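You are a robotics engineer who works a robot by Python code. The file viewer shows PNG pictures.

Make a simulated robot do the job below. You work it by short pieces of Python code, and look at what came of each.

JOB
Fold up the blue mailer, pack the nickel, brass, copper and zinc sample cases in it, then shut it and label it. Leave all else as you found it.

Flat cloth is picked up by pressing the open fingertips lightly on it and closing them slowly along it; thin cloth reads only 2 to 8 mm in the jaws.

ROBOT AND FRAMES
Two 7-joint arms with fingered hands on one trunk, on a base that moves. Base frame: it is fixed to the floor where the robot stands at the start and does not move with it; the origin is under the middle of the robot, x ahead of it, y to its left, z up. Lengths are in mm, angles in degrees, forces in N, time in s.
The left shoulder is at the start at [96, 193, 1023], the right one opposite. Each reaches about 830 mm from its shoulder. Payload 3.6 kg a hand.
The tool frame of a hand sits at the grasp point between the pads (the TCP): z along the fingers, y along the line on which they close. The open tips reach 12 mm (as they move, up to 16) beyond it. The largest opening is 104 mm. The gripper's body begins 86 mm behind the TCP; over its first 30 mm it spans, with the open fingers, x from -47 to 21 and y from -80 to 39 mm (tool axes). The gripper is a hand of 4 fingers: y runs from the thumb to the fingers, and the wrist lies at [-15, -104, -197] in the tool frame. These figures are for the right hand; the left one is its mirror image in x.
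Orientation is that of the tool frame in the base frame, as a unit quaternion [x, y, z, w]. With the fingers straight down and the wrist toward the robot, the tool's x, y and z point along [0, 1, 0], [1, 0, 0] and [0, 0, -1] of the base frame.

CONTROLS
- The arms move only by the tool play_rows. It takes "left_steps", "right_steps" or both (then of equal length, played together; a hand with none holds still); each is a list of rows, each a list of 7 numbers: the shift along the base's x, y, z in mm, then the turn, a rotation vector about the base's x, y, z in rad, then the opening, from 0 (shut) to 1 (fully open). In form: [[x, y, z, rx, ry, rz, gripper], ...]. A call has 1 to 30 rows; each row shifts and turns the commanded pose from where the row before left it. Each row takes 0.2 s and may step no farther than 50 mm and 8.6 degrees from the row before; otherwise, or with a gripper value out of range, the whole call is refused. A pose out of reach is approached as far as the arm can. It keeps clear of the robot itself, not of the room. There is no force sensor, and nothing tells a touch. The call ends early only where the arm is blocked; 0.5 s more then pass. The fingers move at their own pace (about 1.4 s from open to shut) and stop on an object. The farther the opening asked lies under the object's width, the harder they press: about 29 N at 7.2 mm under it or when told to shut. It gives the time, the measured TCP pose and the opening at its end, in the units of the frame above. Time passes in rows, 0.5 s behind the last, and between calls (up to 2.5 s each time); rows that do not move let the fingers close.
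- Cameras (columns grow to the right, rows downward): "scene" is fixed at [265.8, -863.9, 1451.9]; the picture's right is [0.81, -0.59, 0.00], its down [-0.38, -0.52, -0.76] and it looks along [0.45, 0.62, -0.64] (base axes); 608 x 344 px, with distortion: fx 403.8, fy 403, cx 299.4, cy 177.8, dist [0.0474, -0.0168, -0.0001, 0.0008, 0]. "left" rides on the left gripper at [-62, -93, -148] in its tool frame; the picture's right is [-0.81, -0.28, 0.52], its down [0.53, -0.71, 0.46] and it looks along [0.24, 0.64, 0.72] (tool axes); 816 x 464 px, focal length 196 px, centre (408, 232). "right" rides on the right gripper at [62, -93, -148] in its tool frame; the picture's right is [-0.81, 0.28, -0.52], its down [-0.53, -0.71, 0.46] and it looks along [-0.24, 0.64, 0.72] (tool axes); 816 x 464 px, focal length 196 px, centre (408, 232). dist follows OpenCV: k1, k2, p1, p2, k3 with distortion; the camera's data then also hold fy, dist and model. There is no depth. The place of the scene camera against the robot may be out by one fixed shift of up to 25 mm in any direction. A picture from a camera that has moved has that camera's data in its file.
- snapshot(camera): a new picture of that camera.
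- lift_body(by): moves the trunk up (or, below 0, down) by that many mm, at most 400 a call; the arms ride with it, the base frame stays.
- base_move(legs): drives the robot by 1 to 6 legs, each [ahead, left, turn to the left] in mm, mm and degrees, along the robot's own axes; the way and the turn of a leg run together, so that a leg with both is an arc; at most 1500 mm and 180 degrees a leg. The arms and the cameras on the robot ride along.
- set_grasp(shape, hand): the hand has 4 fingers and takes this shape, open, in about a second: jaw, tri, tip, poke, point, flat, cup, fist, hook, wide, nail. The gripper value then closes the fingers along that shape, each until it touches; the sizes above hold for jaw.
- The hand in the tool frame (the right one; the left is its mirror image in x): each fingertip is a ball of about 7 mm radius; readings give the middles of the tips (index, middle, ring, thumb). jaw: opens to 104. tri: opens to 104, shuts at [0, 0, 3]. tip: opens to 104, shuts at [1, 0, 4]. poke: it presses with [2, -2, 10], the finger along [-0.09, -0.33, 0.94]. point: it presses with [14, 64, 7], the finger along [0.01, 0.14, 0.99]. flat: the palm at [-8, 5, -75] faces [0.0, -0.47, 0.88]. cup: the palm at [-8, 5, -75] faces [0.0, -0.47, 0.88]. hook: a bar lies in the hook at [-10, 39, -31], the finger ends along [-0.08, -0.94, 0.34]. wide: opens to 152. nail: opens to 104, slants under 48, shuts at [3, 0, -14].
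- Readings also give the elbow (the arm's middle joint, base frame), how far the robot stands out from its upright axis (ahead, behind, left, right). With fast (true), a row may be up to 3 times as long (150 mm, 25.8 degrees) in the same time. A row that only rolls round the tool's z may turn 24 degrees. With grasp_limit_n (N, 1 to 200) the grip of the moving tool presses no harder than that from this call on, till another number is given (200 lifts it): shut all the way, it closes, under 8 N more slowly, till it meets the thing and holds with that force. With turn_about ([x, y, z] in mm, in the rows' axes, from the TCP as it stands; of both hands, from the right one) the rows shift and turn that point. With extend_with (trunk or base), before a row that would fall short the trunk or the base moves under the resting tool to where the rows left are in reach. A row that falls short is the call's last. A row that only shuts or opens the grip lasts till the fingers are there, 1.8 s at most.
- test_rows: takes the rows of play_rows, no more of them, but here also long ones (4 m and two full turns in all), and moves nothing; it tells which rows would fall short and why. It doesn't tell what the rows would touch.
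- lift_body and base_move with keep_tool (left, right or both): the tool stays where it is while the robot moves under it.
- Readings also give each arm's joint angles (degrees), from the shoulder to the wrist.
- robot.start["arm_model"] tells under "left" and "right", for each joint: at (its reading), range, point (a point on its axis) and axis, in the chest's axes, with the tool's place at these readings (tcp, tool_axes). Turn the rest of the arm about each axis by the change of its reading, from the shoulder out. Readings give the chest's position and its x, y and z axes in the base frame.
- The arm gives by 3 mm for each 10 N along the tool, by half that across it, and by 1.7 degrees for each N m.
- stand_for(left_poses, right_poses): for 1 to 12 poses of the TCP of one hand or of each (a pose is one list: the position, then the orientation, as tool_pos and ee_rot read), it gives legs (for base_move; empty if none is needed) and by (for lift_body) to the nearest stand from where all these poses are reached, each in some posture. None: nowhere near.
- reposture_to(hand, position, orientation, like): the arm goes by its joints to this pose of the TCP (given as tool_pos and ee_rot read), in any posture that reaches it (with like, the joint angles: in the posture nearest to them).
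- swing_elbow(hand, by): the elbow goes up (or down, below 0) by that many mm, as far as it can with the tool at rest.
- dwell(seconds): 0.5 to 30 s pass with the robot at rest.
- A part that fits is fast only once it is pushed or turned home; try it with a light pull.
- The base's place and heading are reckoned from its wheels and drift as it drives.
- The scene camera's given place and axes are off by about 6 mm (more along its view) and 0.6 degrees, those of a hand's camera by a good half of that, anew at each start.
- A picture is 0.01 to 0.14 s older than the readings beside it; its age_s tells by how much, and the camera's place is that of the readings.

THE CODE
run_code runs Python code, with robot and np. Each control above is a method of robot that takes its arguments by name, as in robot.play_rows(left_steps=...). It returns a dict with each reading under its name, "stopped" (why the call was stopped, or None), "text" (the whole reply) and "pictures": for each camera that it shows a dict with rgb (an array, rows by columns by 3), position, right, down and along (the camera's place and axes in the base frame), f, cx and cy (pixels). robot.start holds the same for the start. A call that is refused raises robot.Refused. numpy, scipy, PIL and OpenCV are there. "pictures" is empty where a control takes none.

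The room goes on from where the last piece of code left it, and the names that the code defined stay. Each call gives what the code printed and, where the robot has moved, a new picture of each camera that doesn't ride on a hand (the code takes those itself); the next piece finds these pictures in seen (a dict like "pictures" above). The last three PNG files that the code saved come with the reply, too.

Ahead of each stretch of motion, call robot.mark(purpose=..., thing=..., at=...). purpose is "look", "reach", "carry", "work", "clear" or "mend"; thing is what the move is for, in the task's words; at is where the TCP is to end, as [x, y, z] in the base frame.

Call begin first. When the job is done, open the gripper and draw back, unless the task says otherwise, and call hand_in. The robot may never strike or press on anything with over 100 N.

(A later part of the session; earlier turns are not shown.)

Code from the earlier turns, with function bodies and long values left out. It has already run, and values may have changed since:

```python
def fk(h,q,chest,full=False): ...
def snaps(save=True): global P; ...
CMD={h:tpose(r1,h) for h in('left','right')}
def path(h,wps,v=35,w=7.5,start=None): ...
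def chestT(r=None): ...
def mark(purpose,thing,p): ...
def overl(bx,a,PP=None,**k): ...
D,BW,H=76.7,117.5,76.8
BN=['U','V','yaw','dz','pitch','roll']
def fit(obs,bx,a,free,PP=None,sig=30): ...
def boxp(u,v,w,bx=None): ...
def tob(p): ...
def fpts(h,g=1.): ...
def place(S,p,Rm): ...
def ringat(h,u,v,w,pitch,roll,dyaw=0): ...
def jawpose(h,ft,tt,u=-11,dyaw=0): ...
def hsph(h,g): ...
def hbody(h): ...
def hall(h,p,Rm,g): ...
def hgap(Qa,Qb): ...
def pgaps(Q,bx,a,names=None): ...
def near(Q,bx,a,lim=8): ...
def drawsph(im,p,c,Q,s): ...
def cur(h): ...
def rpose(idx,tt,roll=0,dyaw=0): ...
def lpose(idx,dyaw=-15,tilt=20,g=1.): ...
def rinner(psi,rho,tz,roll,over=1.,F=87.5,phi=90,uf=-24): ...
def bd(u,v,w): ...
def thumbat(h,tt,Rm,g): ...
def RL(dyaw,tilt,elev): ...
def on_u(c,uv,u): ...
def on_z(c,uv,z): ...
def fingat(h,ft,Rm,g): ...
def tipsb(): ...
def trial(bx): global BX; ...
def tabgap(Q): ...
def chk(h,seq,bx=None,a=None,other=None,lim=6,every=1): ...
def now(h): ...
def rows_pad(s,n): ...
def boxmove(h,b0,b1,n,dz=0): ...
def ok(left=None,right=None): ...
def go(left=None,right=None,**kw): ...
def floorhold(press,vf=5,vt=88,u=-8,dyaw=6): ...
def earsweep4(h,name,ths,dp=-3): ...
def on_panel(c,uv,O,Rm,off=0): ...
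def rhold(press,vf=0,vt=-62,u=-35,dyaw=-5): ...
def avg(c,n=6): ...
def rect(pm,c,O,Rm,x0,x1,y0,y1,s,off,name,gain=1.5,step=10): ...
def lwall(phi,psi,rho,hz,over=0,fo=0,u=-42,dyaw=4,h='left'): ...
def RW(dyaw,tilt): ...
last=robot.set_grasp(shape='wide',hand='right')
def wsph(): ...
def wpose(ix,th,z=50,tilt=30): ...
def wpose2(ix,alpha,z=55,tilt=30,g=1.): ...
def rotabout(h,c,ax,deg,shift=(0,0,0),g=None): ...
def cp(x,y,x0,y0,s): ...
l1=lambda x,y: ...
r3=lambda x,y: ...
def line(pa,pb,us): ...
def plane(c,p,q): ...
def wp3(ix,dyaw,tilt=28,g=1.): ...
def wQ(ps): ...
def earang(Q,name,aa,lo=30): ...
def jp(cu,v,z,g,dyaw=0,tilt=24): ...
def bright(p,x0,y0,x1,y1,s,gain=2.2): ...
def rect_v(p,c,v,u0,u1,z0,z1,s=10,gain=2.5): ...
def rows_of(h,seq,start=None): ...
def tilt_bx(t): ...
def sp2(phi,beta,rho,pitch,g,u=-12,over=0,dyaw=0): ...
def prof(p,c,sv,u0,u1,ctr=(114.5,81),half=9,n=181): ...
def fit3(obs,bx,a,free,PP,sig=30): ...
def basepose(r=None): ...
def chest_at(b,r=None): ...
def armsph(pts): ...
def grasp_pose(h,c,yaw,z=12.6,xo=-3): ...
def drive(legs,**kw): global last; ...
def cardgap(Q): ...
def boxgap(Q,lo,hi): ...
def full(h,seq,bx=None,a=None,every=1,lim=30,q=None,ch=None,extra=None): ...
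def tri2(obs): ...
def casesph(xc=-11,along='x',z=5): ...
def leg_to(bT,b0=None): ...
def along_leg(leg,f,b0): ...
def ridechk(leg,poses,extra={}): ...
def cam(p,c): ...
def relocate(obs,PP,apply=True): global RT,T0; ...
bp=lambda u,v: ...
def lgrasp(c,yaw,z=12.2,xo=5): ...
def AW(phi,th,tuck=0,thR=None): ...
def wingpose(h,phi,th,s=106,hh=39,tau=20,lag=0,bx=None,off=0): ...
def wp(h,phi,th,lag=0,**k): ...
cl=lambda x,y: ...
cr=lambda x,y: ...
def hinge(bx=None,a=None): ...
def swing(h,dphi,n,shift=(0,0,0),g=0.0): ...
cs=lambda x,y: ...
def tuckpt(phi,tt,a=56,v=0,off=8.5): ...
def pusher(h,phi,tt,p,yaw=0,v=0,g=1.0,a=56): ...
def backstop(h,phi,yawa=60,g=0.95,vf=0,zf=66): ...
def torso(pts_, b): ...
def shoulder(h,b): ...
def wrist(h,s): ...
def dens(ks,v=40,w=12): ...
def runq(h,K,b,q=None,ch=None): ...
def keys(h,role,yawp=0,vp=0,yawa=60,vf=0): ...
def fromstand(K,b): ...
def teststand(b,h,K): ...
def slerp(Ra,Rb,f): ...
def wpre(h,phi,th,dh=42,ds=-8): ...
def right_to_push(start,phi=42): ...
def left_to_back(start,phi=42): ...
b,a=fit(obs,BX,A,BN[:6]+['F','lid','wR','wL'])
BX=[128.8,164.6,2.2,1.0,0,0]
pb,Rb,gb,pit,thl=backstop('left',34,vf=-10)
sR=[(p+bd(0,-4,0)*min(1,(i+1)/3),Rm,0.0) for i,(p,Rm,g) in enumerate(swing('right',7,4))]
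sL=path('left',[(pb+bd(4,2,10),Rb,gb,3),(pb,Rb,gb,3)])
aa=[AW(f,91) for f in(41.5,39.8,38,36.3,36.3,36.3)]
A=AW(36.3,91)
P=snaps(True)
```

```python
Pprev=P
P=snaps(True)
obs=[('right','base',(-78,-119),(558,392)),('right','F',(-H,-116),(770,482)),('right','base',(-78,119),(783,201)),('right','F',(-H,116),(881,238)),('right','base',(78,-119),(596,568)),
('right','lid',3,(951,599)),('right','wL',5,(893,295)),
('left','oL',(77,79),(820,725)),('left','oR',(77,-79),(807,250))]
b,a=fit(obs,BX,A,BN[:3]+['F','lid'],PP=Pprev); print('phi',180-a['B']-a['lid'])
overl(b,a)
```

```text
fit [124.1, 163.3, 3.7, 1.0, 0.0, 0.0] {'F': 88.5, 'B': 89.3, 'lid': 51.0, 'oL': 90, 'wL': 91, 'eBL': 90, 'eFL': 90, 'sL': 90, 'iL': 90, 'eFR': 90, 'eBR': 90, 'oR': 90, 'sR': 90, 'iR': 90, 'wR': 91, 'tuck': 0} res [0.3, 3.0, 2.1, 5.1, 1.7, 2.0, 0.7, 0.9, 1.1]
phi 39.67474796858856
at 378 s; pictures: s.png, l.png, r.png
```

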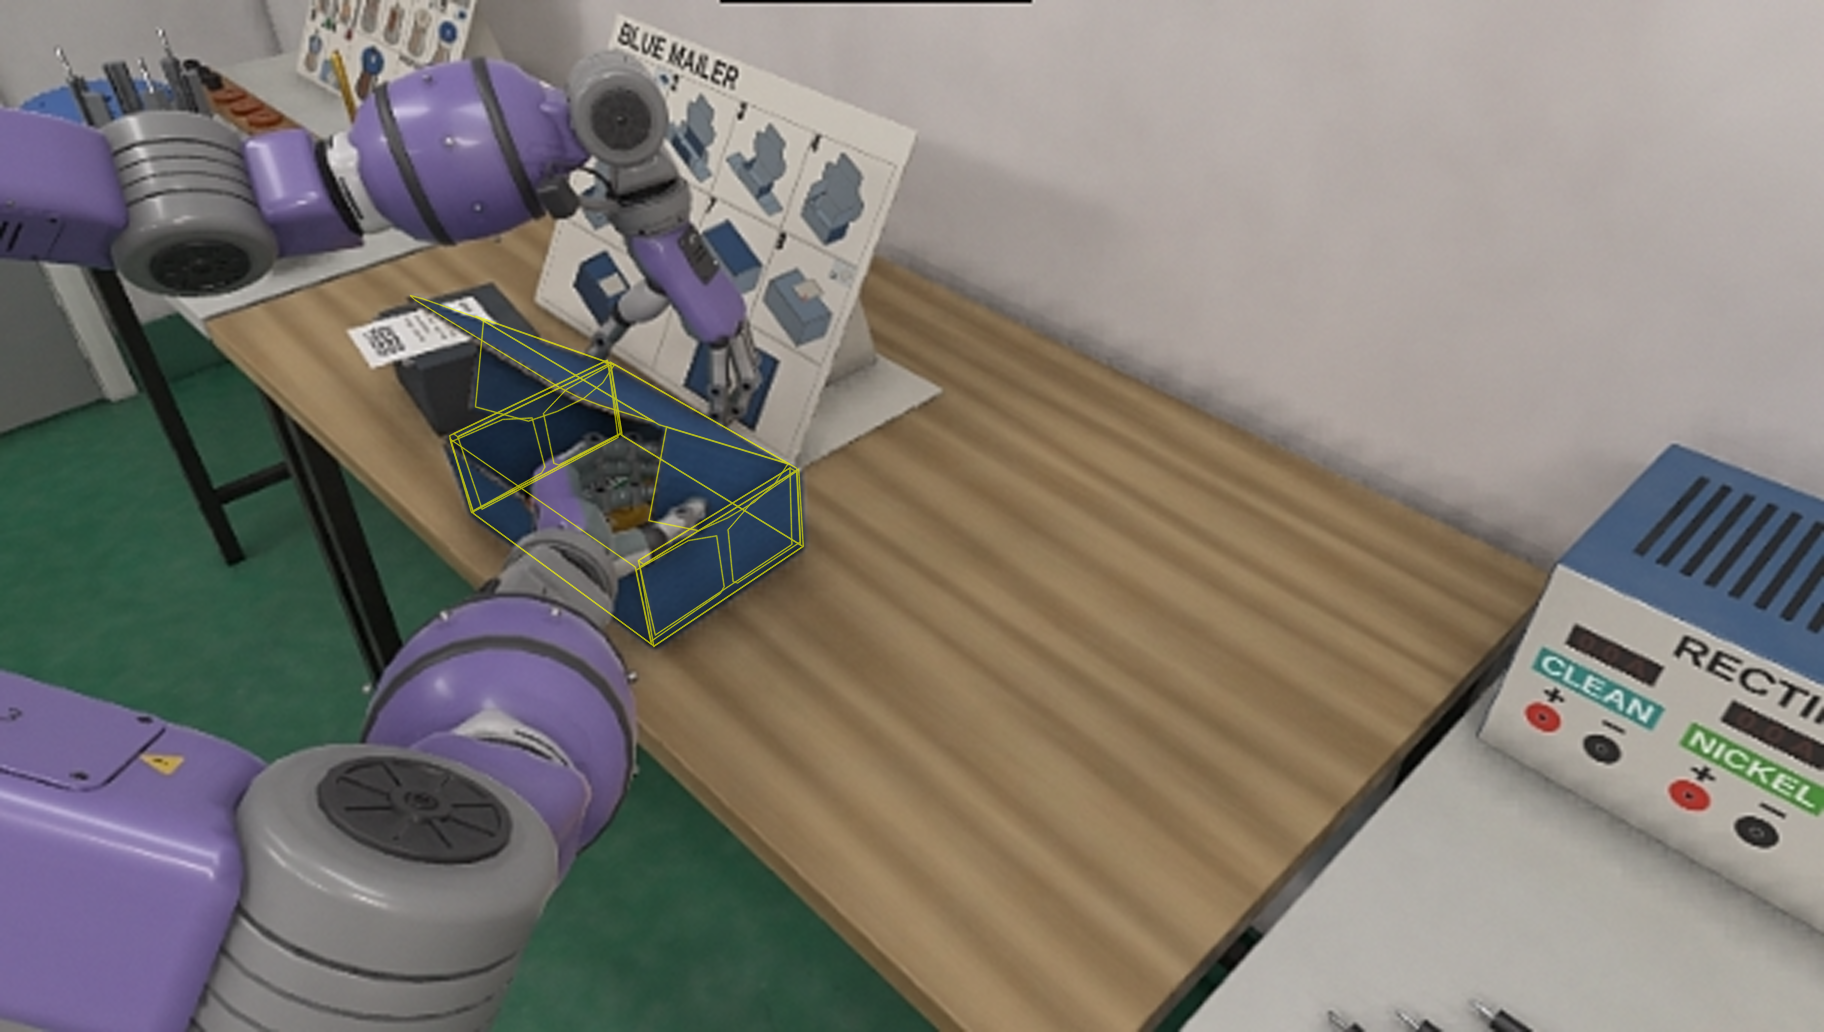

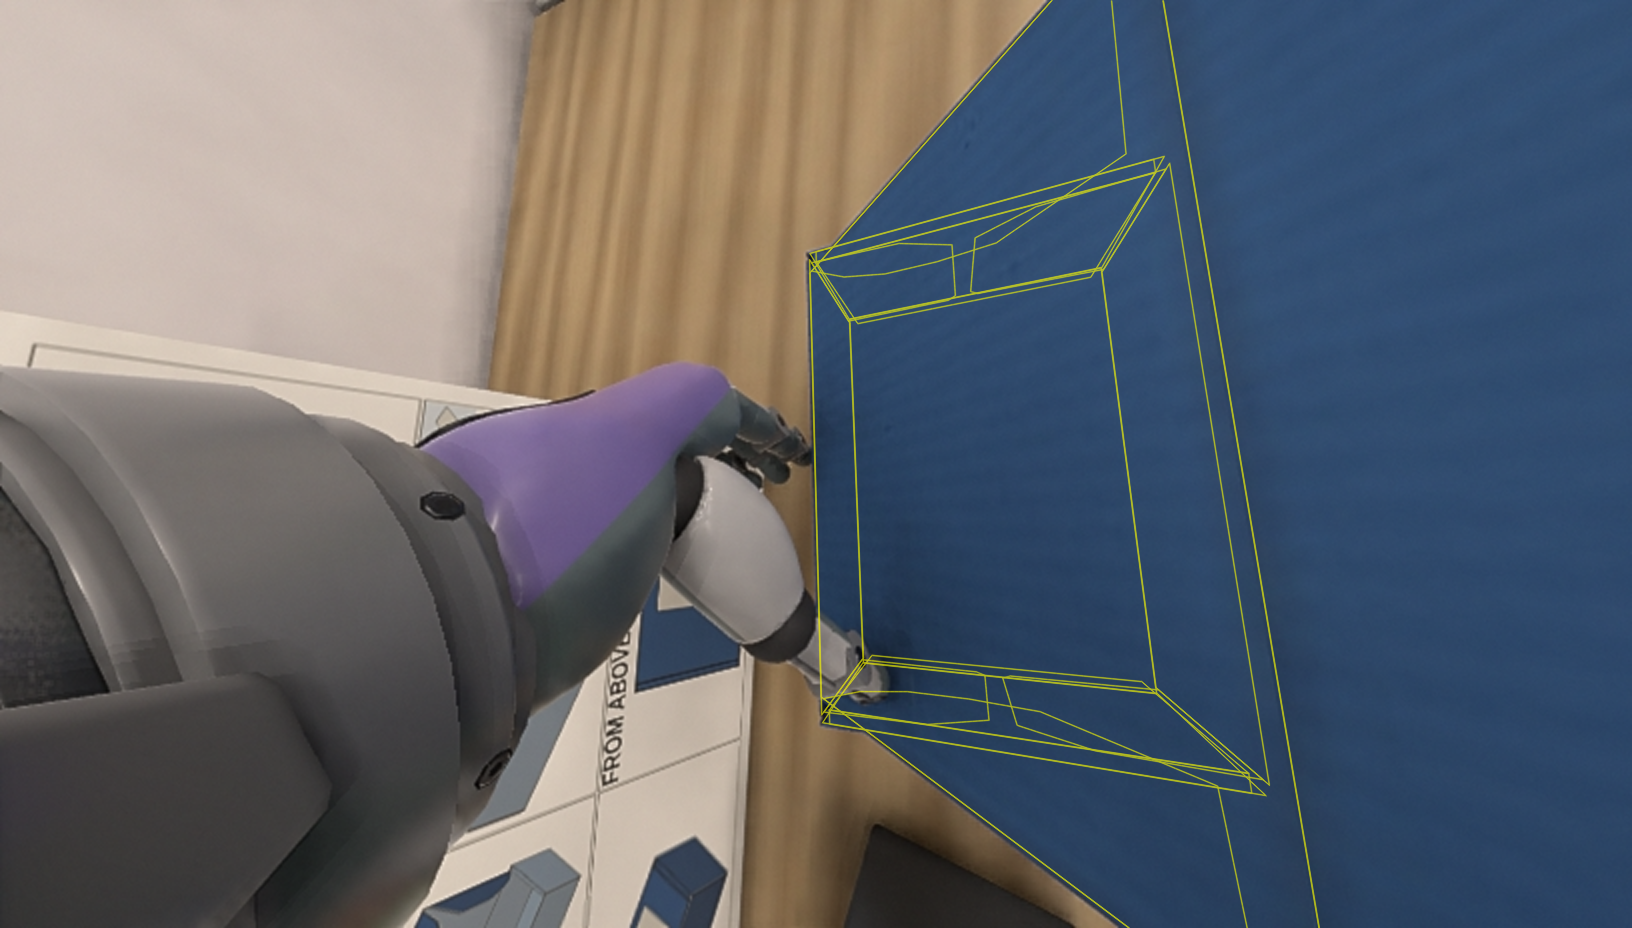

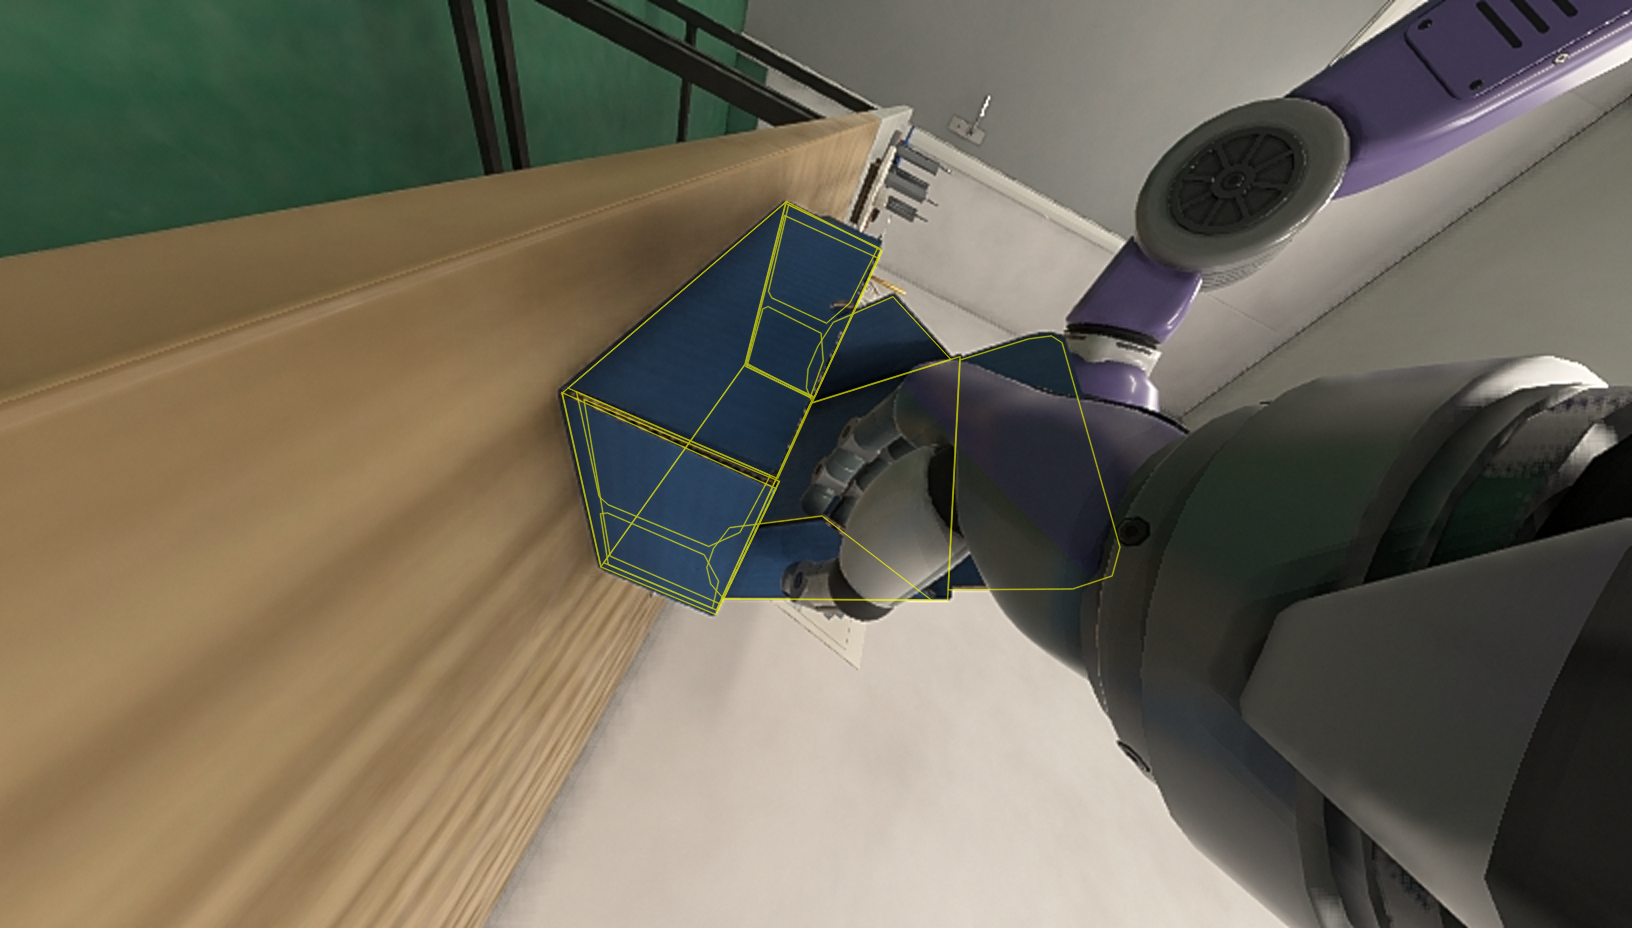

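```python
BX=[124.1,163.3,3.7,1.0,0,0]; A=AW(39.5,90); A['F']=87
def right_to_push(start,phi):
    p,Rm,g=start; pb,Rb,gb=pusher('right',phi,0,50,0,-8,1.0,a=57)
    w=[(p-Rm[:,2]*44+bd(0,0,2),Rm,.26,2),
       (boxp(-128,-112,132),slerp(Rm,Rb,.25),.5),
       (pb+bd(-46,-48,14),slerp(Rm,Rb,.8),.92),
       (pb+bd(-8,-6,20),Rb,gb,2),
       (pb+bd(2,0,3),Rb,gb,2)]
    return path('right',w,start=start,v=34)
sR=right_to_push((*CMD['right'],.24),39.5)
print(len(sR)); chk('right',sR,lim=12,other=(*CMD['left'],.95))
Lp=fk('left',np.array(last['left_joint angles']),chestT(),True)[2]
print('to left arm',[round(hgap(hall('right',*s),armsph(Lp))) for s in sR[::2]])
def pplan(tt):
    phi=np.interp(tt,[0,60,104],[39,36,33]); pp=np.interp(tt,[0,70,104],[50,68,60]); g=np.interp(tt,[0,62,104],[1,1,.6]); aa=np.interp(tt,[0,104],[57,47])
    return phi,pp,g,aa
T=[10,20,30,40,50,60,70,80,88,96,104]; F=[]
for tt in T:
    phi,pp,g,aa=pplan(tt); s=pusher('right',phi,tt,pp,0,-8,g,aa); F.append(s)
    Q=hall('right',*s); print(tt,tob(s[0]).round(),'thumb',tob(s[0]+s[1]@[0,-8-52*g,2]).round(),near(Q,BX,AW(phi,90,tt),14),round(tabgap(Q)))
print(robot.test_rows(right_steps=rows_of('right',sR[::2]+F))['text'][:200])
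```

```text
18
    right 0 {'wR': 7.9}
    right 14 {'tuck': 10.9}
    right 15 {'tuck': 11.5}
    right 16 {'tuck': 10.2}
    right 17 {'tuck': 3.6}
to left arm [159, 163, 170, 169, 150, 126, 107, 75, 61]
10 [-123.   -6.  161.] thumb [-158.   -6.  113.] {'tuck': -0.0} 109
20 [-126.   -5.  150.] thumb [-159.   -5.   99.] {'tuck': -0.1} 97
30 [-127.   -6.  137.] thumb [-158.   -6.   86.] {'tuck': -0.1} 84
40 [-127.   -6.  125.] thumb [-155.   -6.   72.] {'tuck': -0.1} 71
50 [-125.   -6.  113.] thumb [-150.   -6.   59.] {'tuck': -0.1} 57
60 [-121.   -6.  101.] thumb [-144.   -6.   46.] {'tuck': -0.1} 42
70 [-114.   -6.   94.] thumb [-133.   -6.   41.] {'tuck': -0.2} 34
80 [-109.   -6.   90.] thumb [-129.   -6.   43.] {'tuck': -0.2} 35
88 [-105.   -6.   89.] thumb [-124.   -6.   45.] {'tuck': -0.2} 37
96 [-99.  -6.  87.] thumb [-118.   -6.   48.] {'tuck': -0.2} 40
104 [-93.  -6.  87.] thumb [-111.   -6.   52.] {'tuck': -0.2} 44
every row is in reach
right fingertips at the last pose, as now bent (base frame): [[467.0, -123.0, 901.0], [471.0, -140.0, 901.0], [472.0, -156.0, 904.0], [448.0, -134.0, 867.0]]
at 378 s; pictures: scene
```

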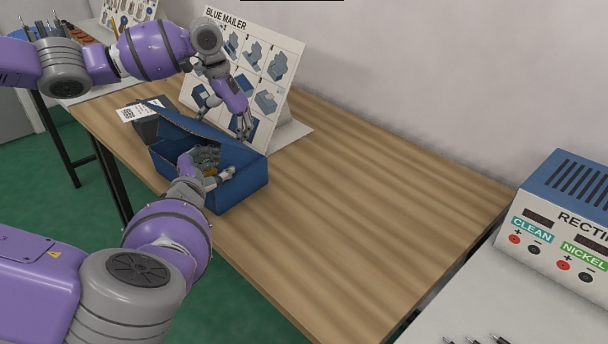

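```python
mark('reach','tuck flap of the blue mailer',sR[-1][0])
r=go(right=sR)
print(last['right_fingertips'],np.round(last['right_joint angles']))
P=snaps(True); overl(BX,A)
```

```text
left err [-0.6 -0.   0.2] w 90.7 [[88.8, -11.0, 65.3], [104.4, -2.4, 65.8], [121.9, 3.5, 68.9], [48.3, 80.0, 115.0]]
  right err [-1.1 -0.4 -1.1] w 105.3 [[-75.6, -0.1, 219.6], [-74.2, -16.3, 218.4], [-77.3, -34.1, 221.6], [-152.4, -5.8, 128.6]]
  t 381.9 None []
[[5.7, 59.3, 2.2], [-10.4, 59.3, 4.1], [-28.3, 59.7, -0.3], [0.2, -59.8, 2.1]] [ 55.  19. -82. 123. -48. -79.  74.]
at 382 s; pictures: scene, s.png, l.png, r.png
```

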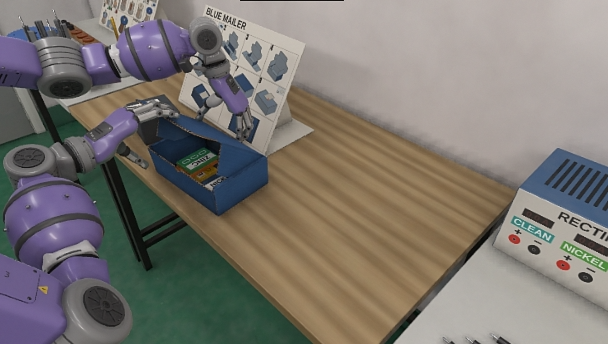

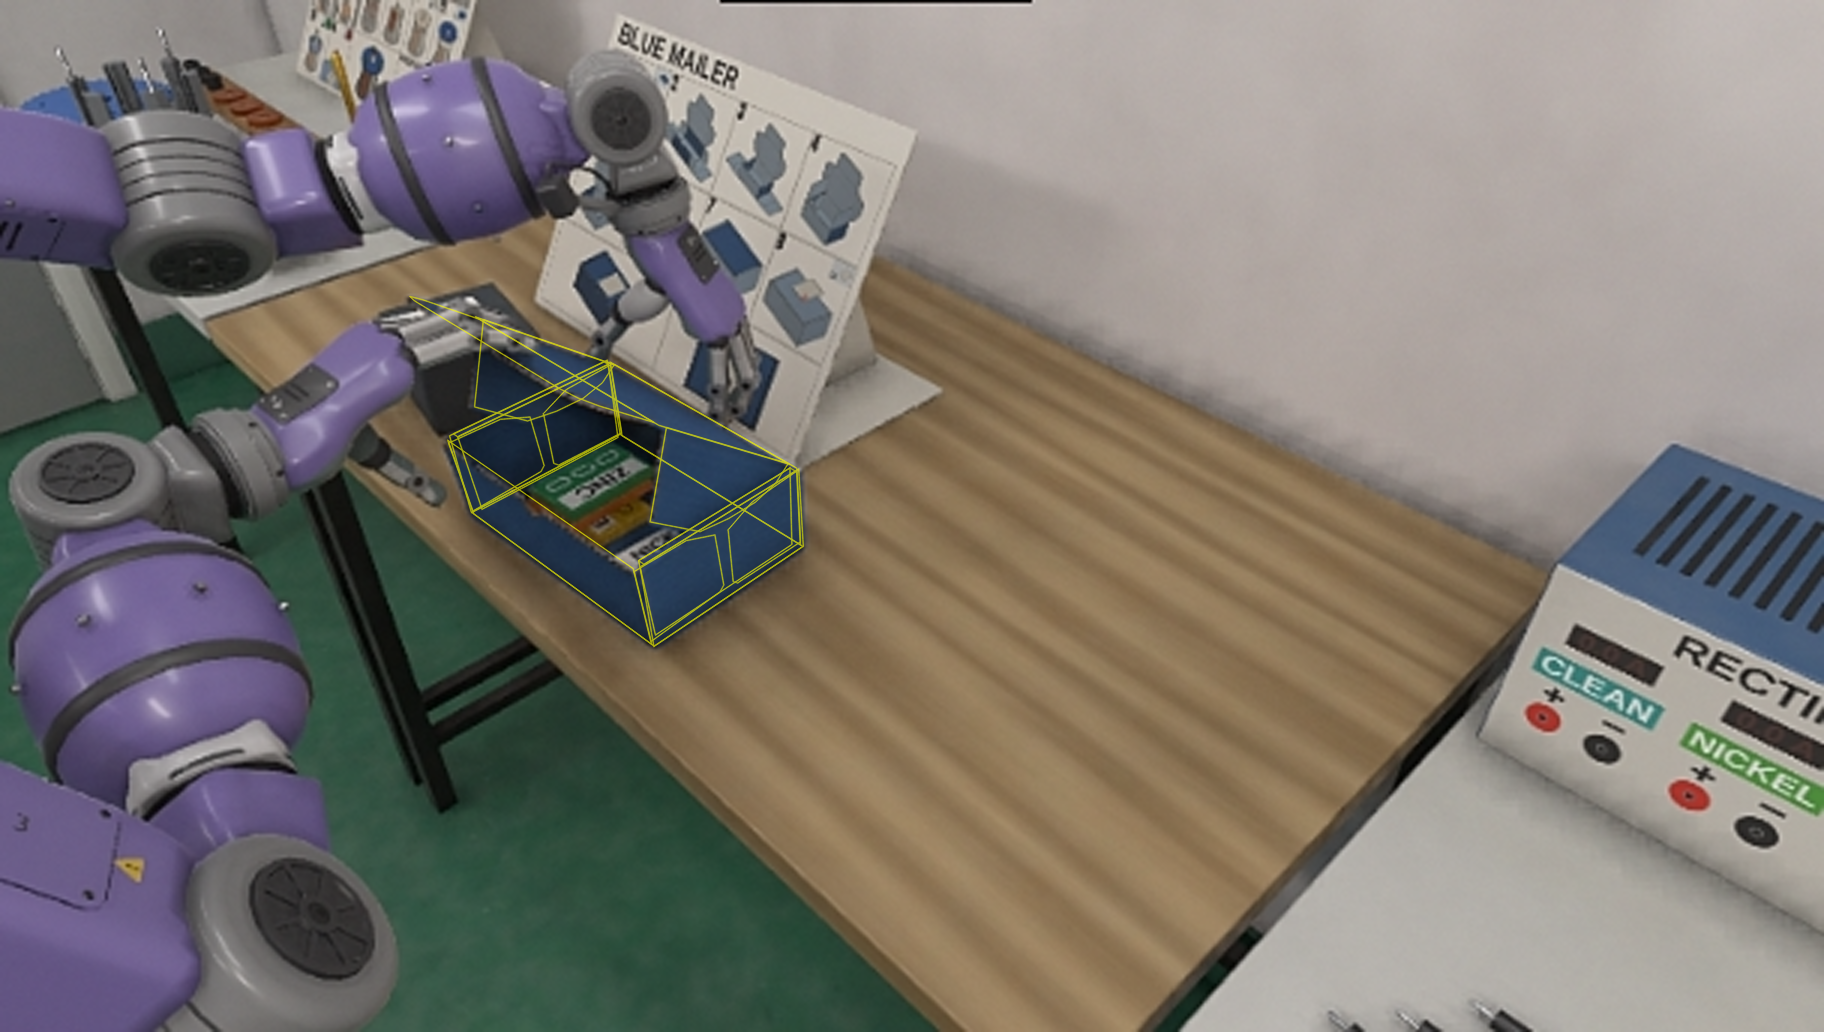

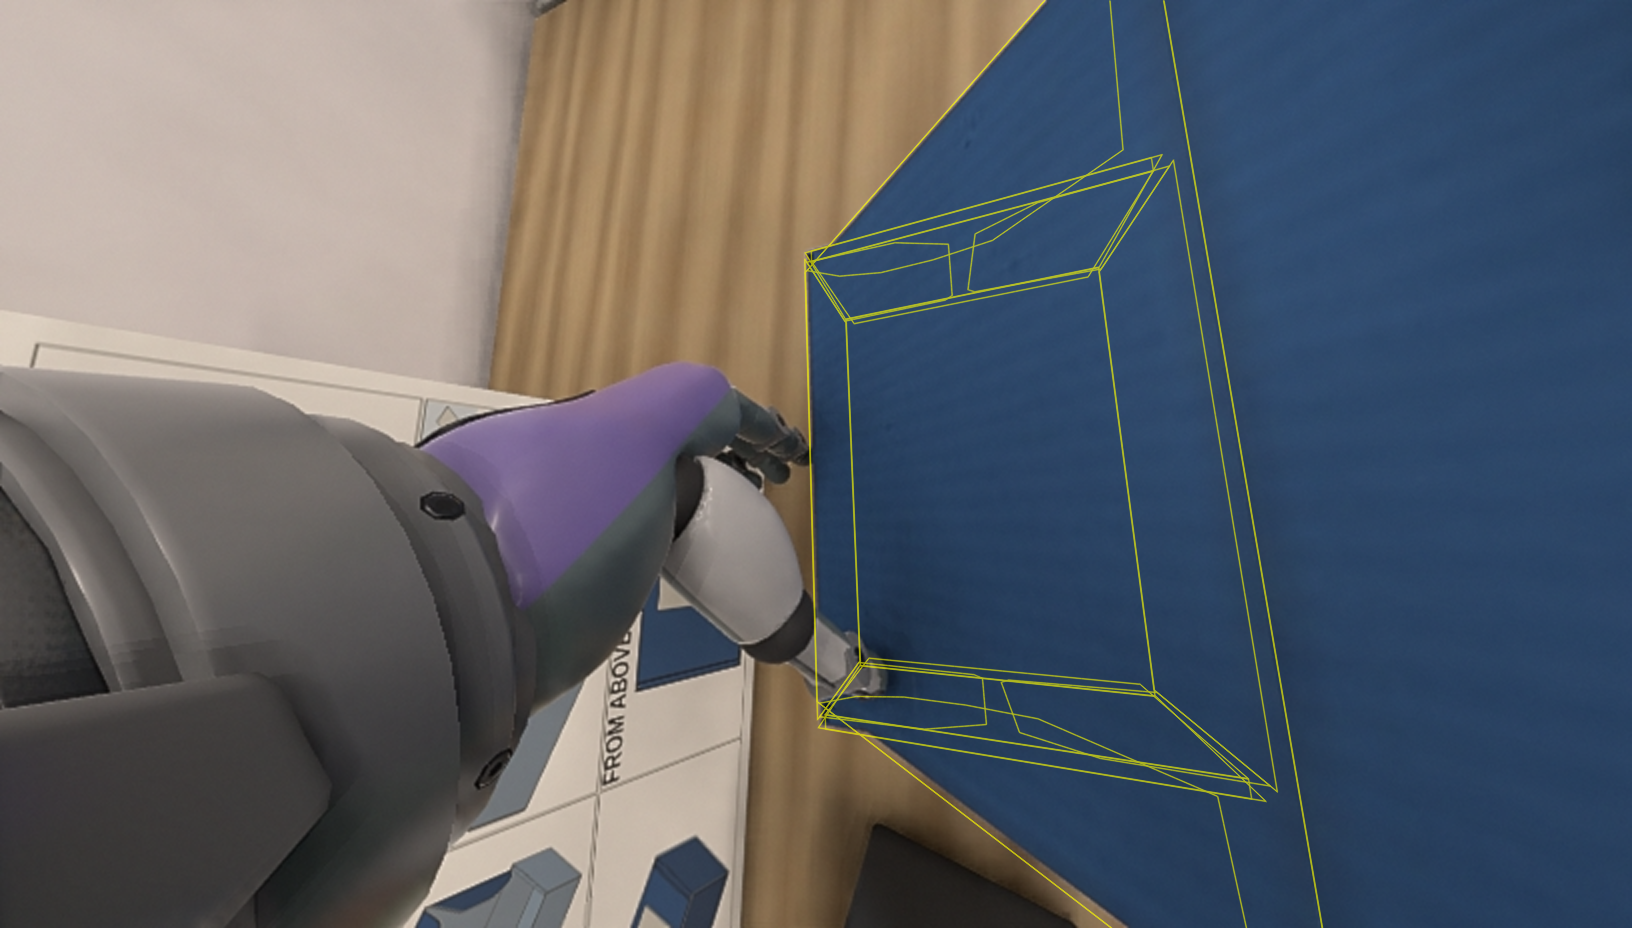

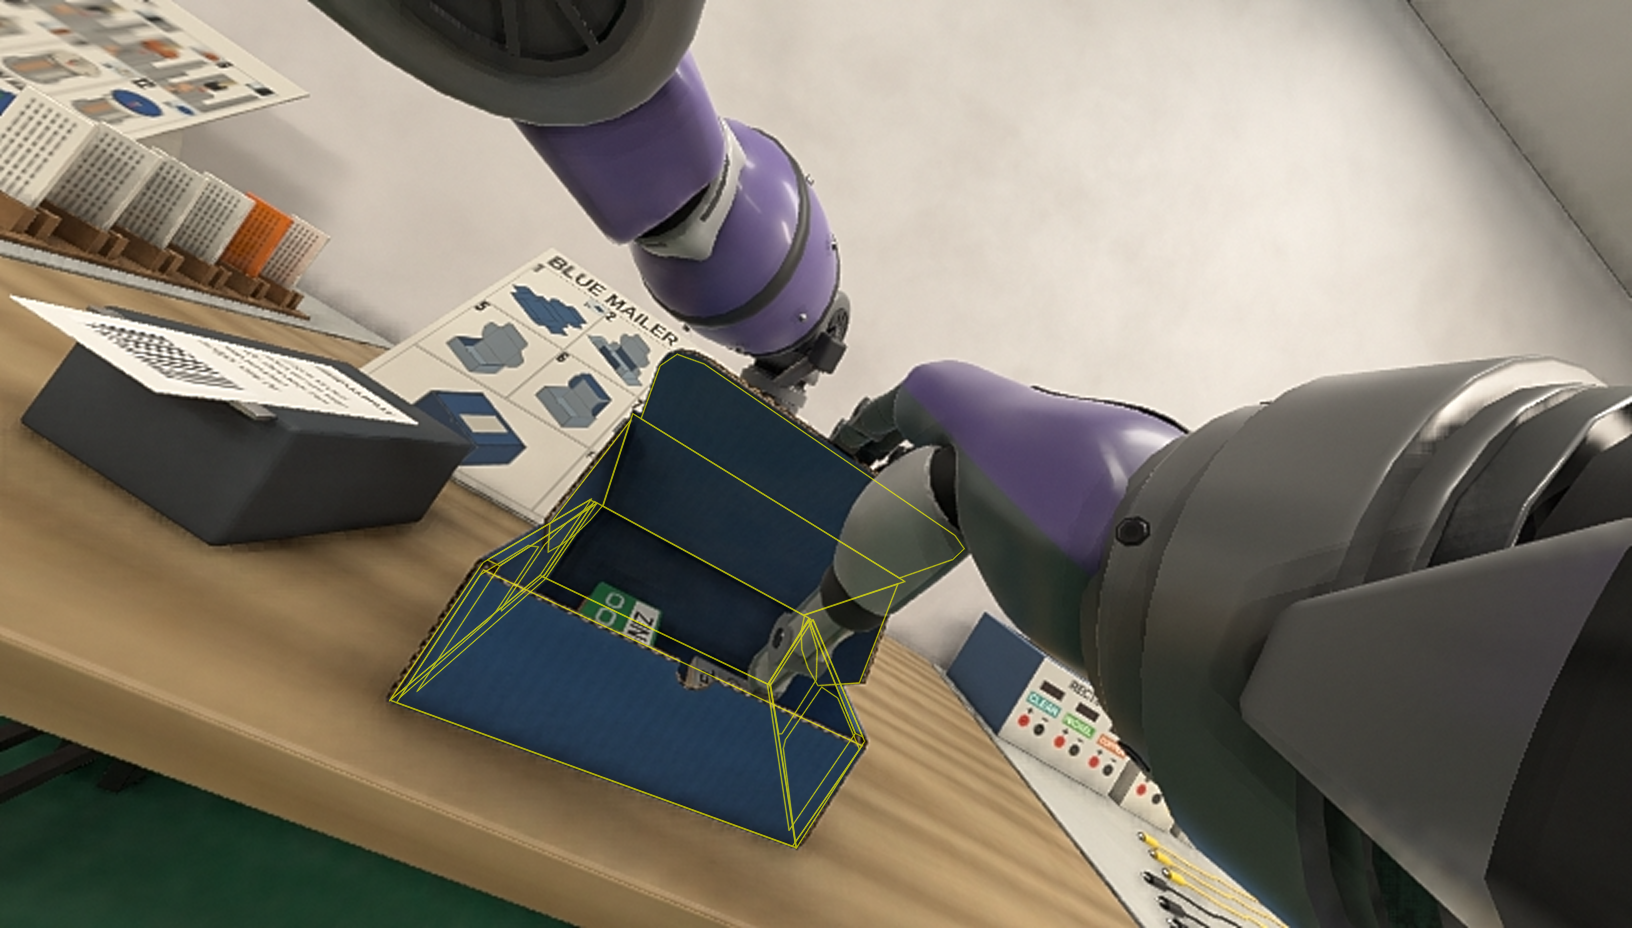

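```python
PL20=P
def pseq(T,dv=-8):
    o=[]
    for tt in T:
        phi,pp,g,aa=pplan(tt); o.append(pusher('right',phi,tt,pp,0,dv,g,aa))
    return o
s=pseq([8,17,26,35])
mark('work','tuck flap of the blue mailer',pseq([104])[0][0])
r=go(right=s)
print(last['right_fingertips'],last['left_fingertips'])
P=snaps(True); overl(BX,AW(pplan(35)[0],90,35))
```

```text
left err [-2.7  1.1  0.1] w 98.0 [[86.9, -9.9, 65.4], [102.5, -1.3, 65.9], [120.0, 4.6, 69.0], [44.7, 82.6, 114.9]]
  right err [-0.6  1.2  1.3] w 101.0 [[-98.3, 1.9, 173.0], [-94.1, -14.8, 181.3], [-97.8, -32.7, 183.9], [-157.9, -3.6, 80.4]]
  t 383.2 None []
[[6.3, 50.0, 4.8], [-10.4, 59.3, 4.1], [-28.3, 59.7, -0.3], [0.6, -60.0, 1.1]] [[-7.1, 55.9, 4.5], [10.7, 55.6, 4.1], [28.9, 57.1, 0.0], [0.1, -57.0, 2.5]]
at 383 s; pictures: scene, s.png, l.png, r.png
```

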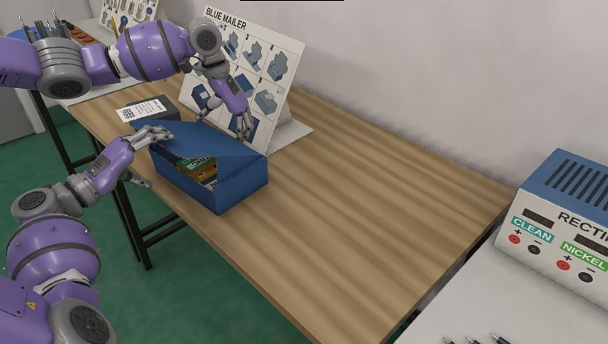

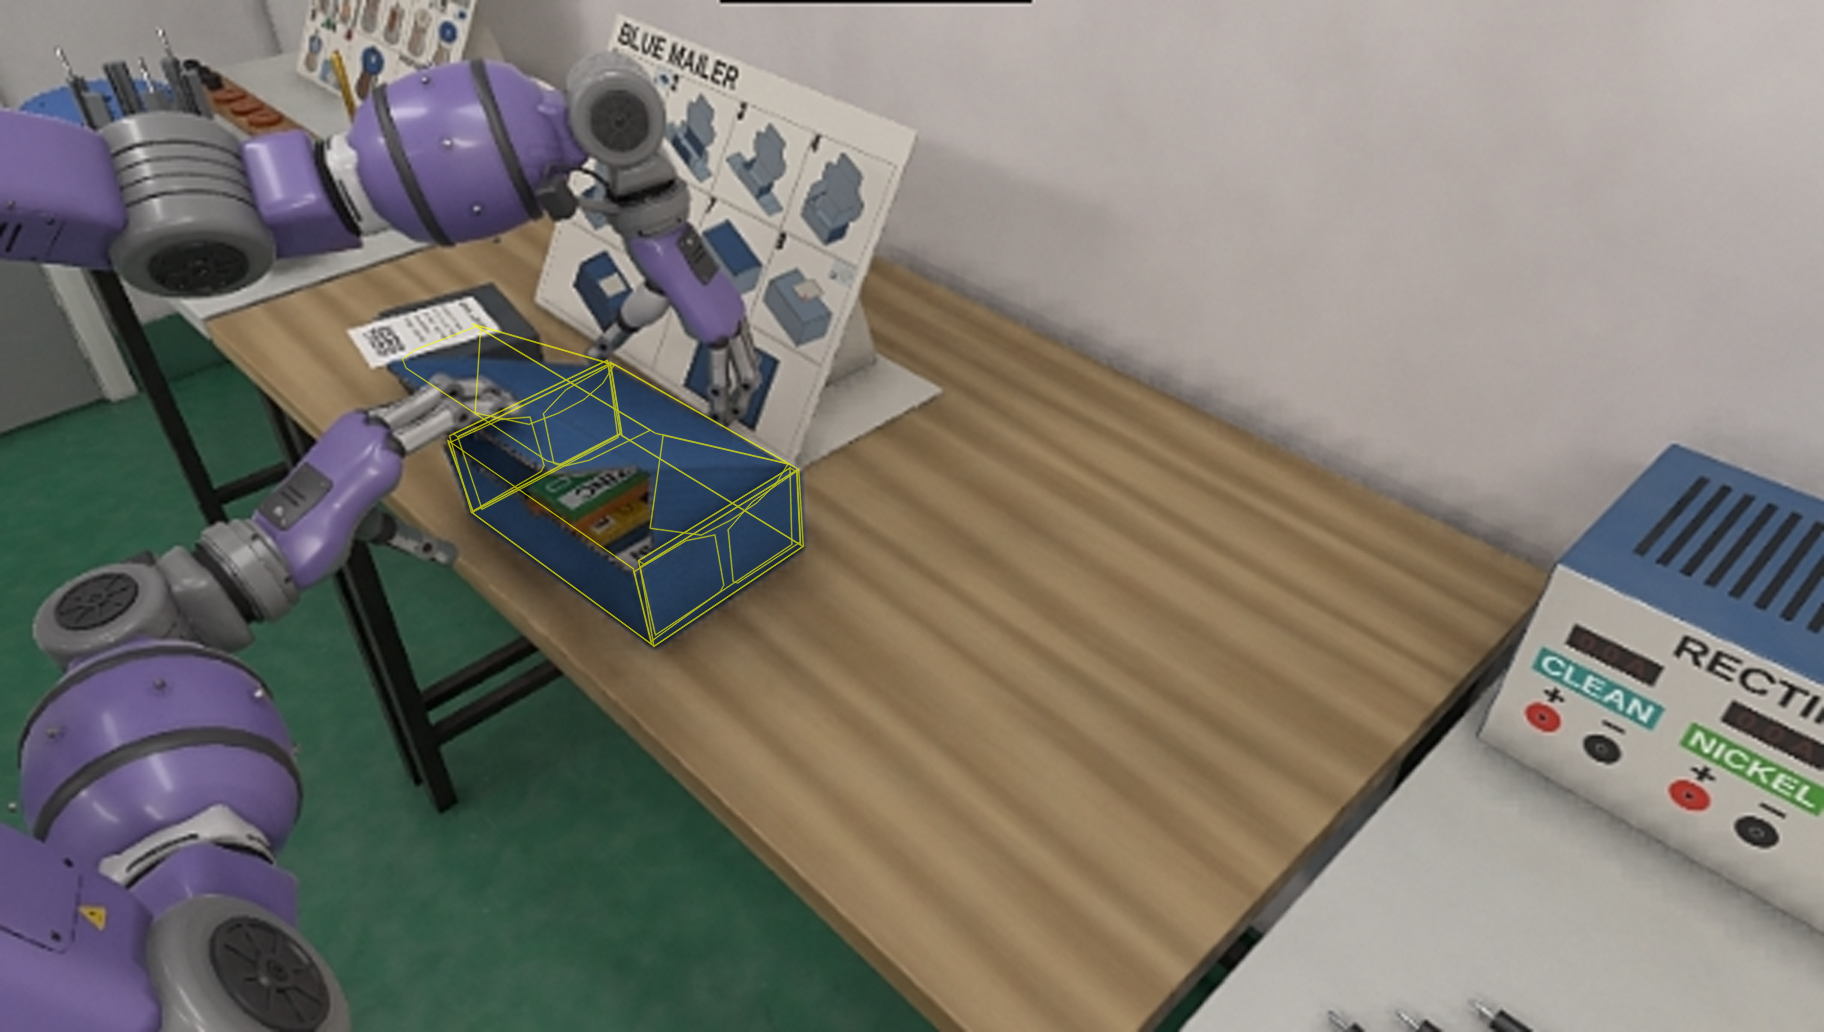

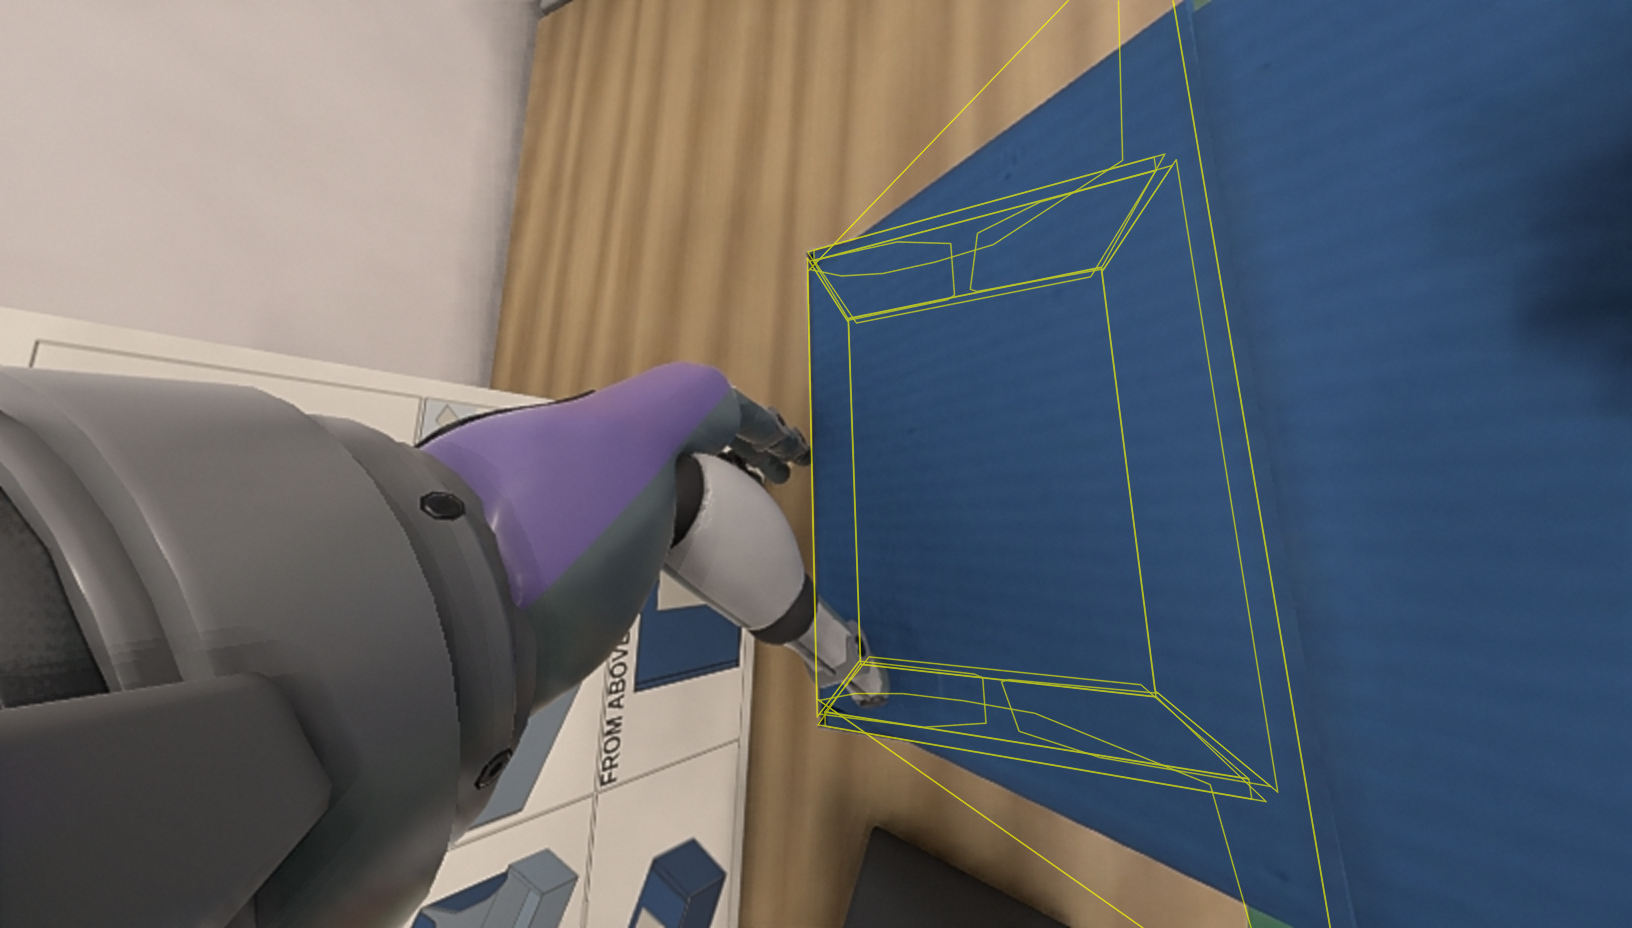

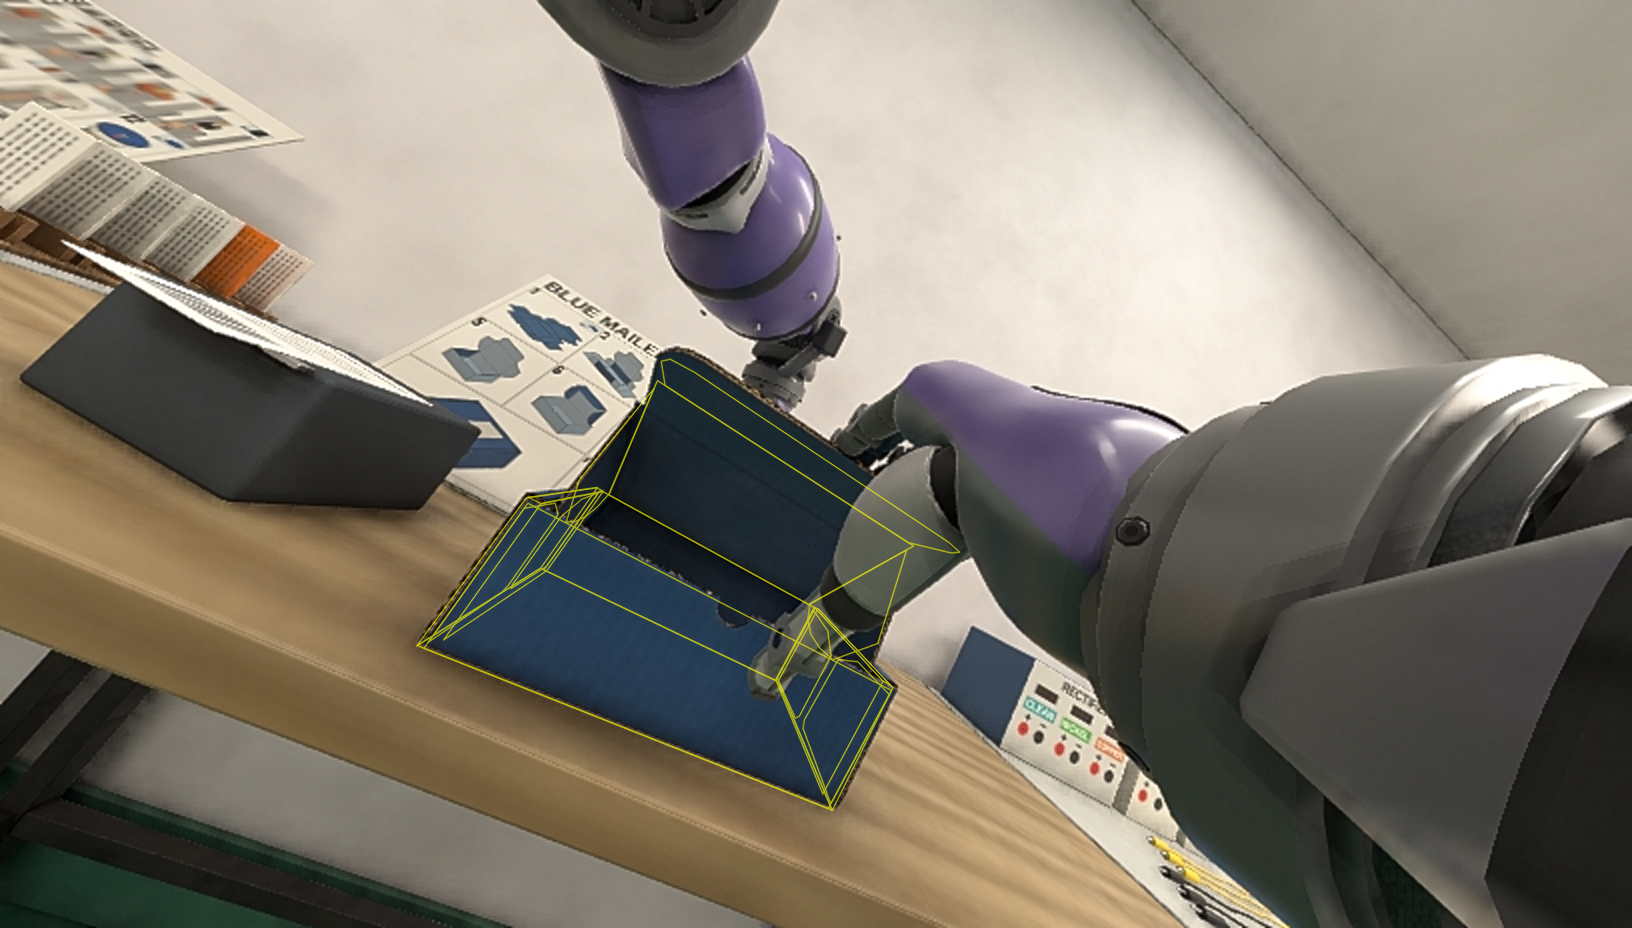

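```python
P=snaps(True)
obs=[('left','lid',3,(1192,-3)),('right','tuck',4,(679,348)),('right','tuck',1,(646,398)),('scene','tuck',3,(388,365)),('scene','wR',5,(648,548)),
('right','base',(-78,-119),(835,811)),('right','base',(-78,119),(415,647)),('left','oL',(77,79),(818,725)),('left','oR',(77,-79),(807,250))]
b,a=fit(obs,BX,AW(26,90,5),BN[:3]+['lid','tuck']); print('phi',180-a['B']-a['lid'])
overl(b,a)
```

```text
fit [123.5, 164.5, 3.2, 1.0, 0.0, 0.0] {'F': 87, 'B': 89.3, 'lid': 62.7, 'oL': 90, 'wL': 90, 'eBL': 90, 'eFL': 90, 'sL': 90, 'iL': 90, 'eFR': 90, 'eBR': 90, 'oR': 90, 'sR': 90, 'iR': 90, 'wR': 90, 'tuck': 8.6} res [0.9, 9.8, 4.8, 0.6, 1.4, 1.5, 4.3, 1.6, 1.0]
phi 28.02823077121554
at 383 s; pictures: s.png, l.png, r.png
```

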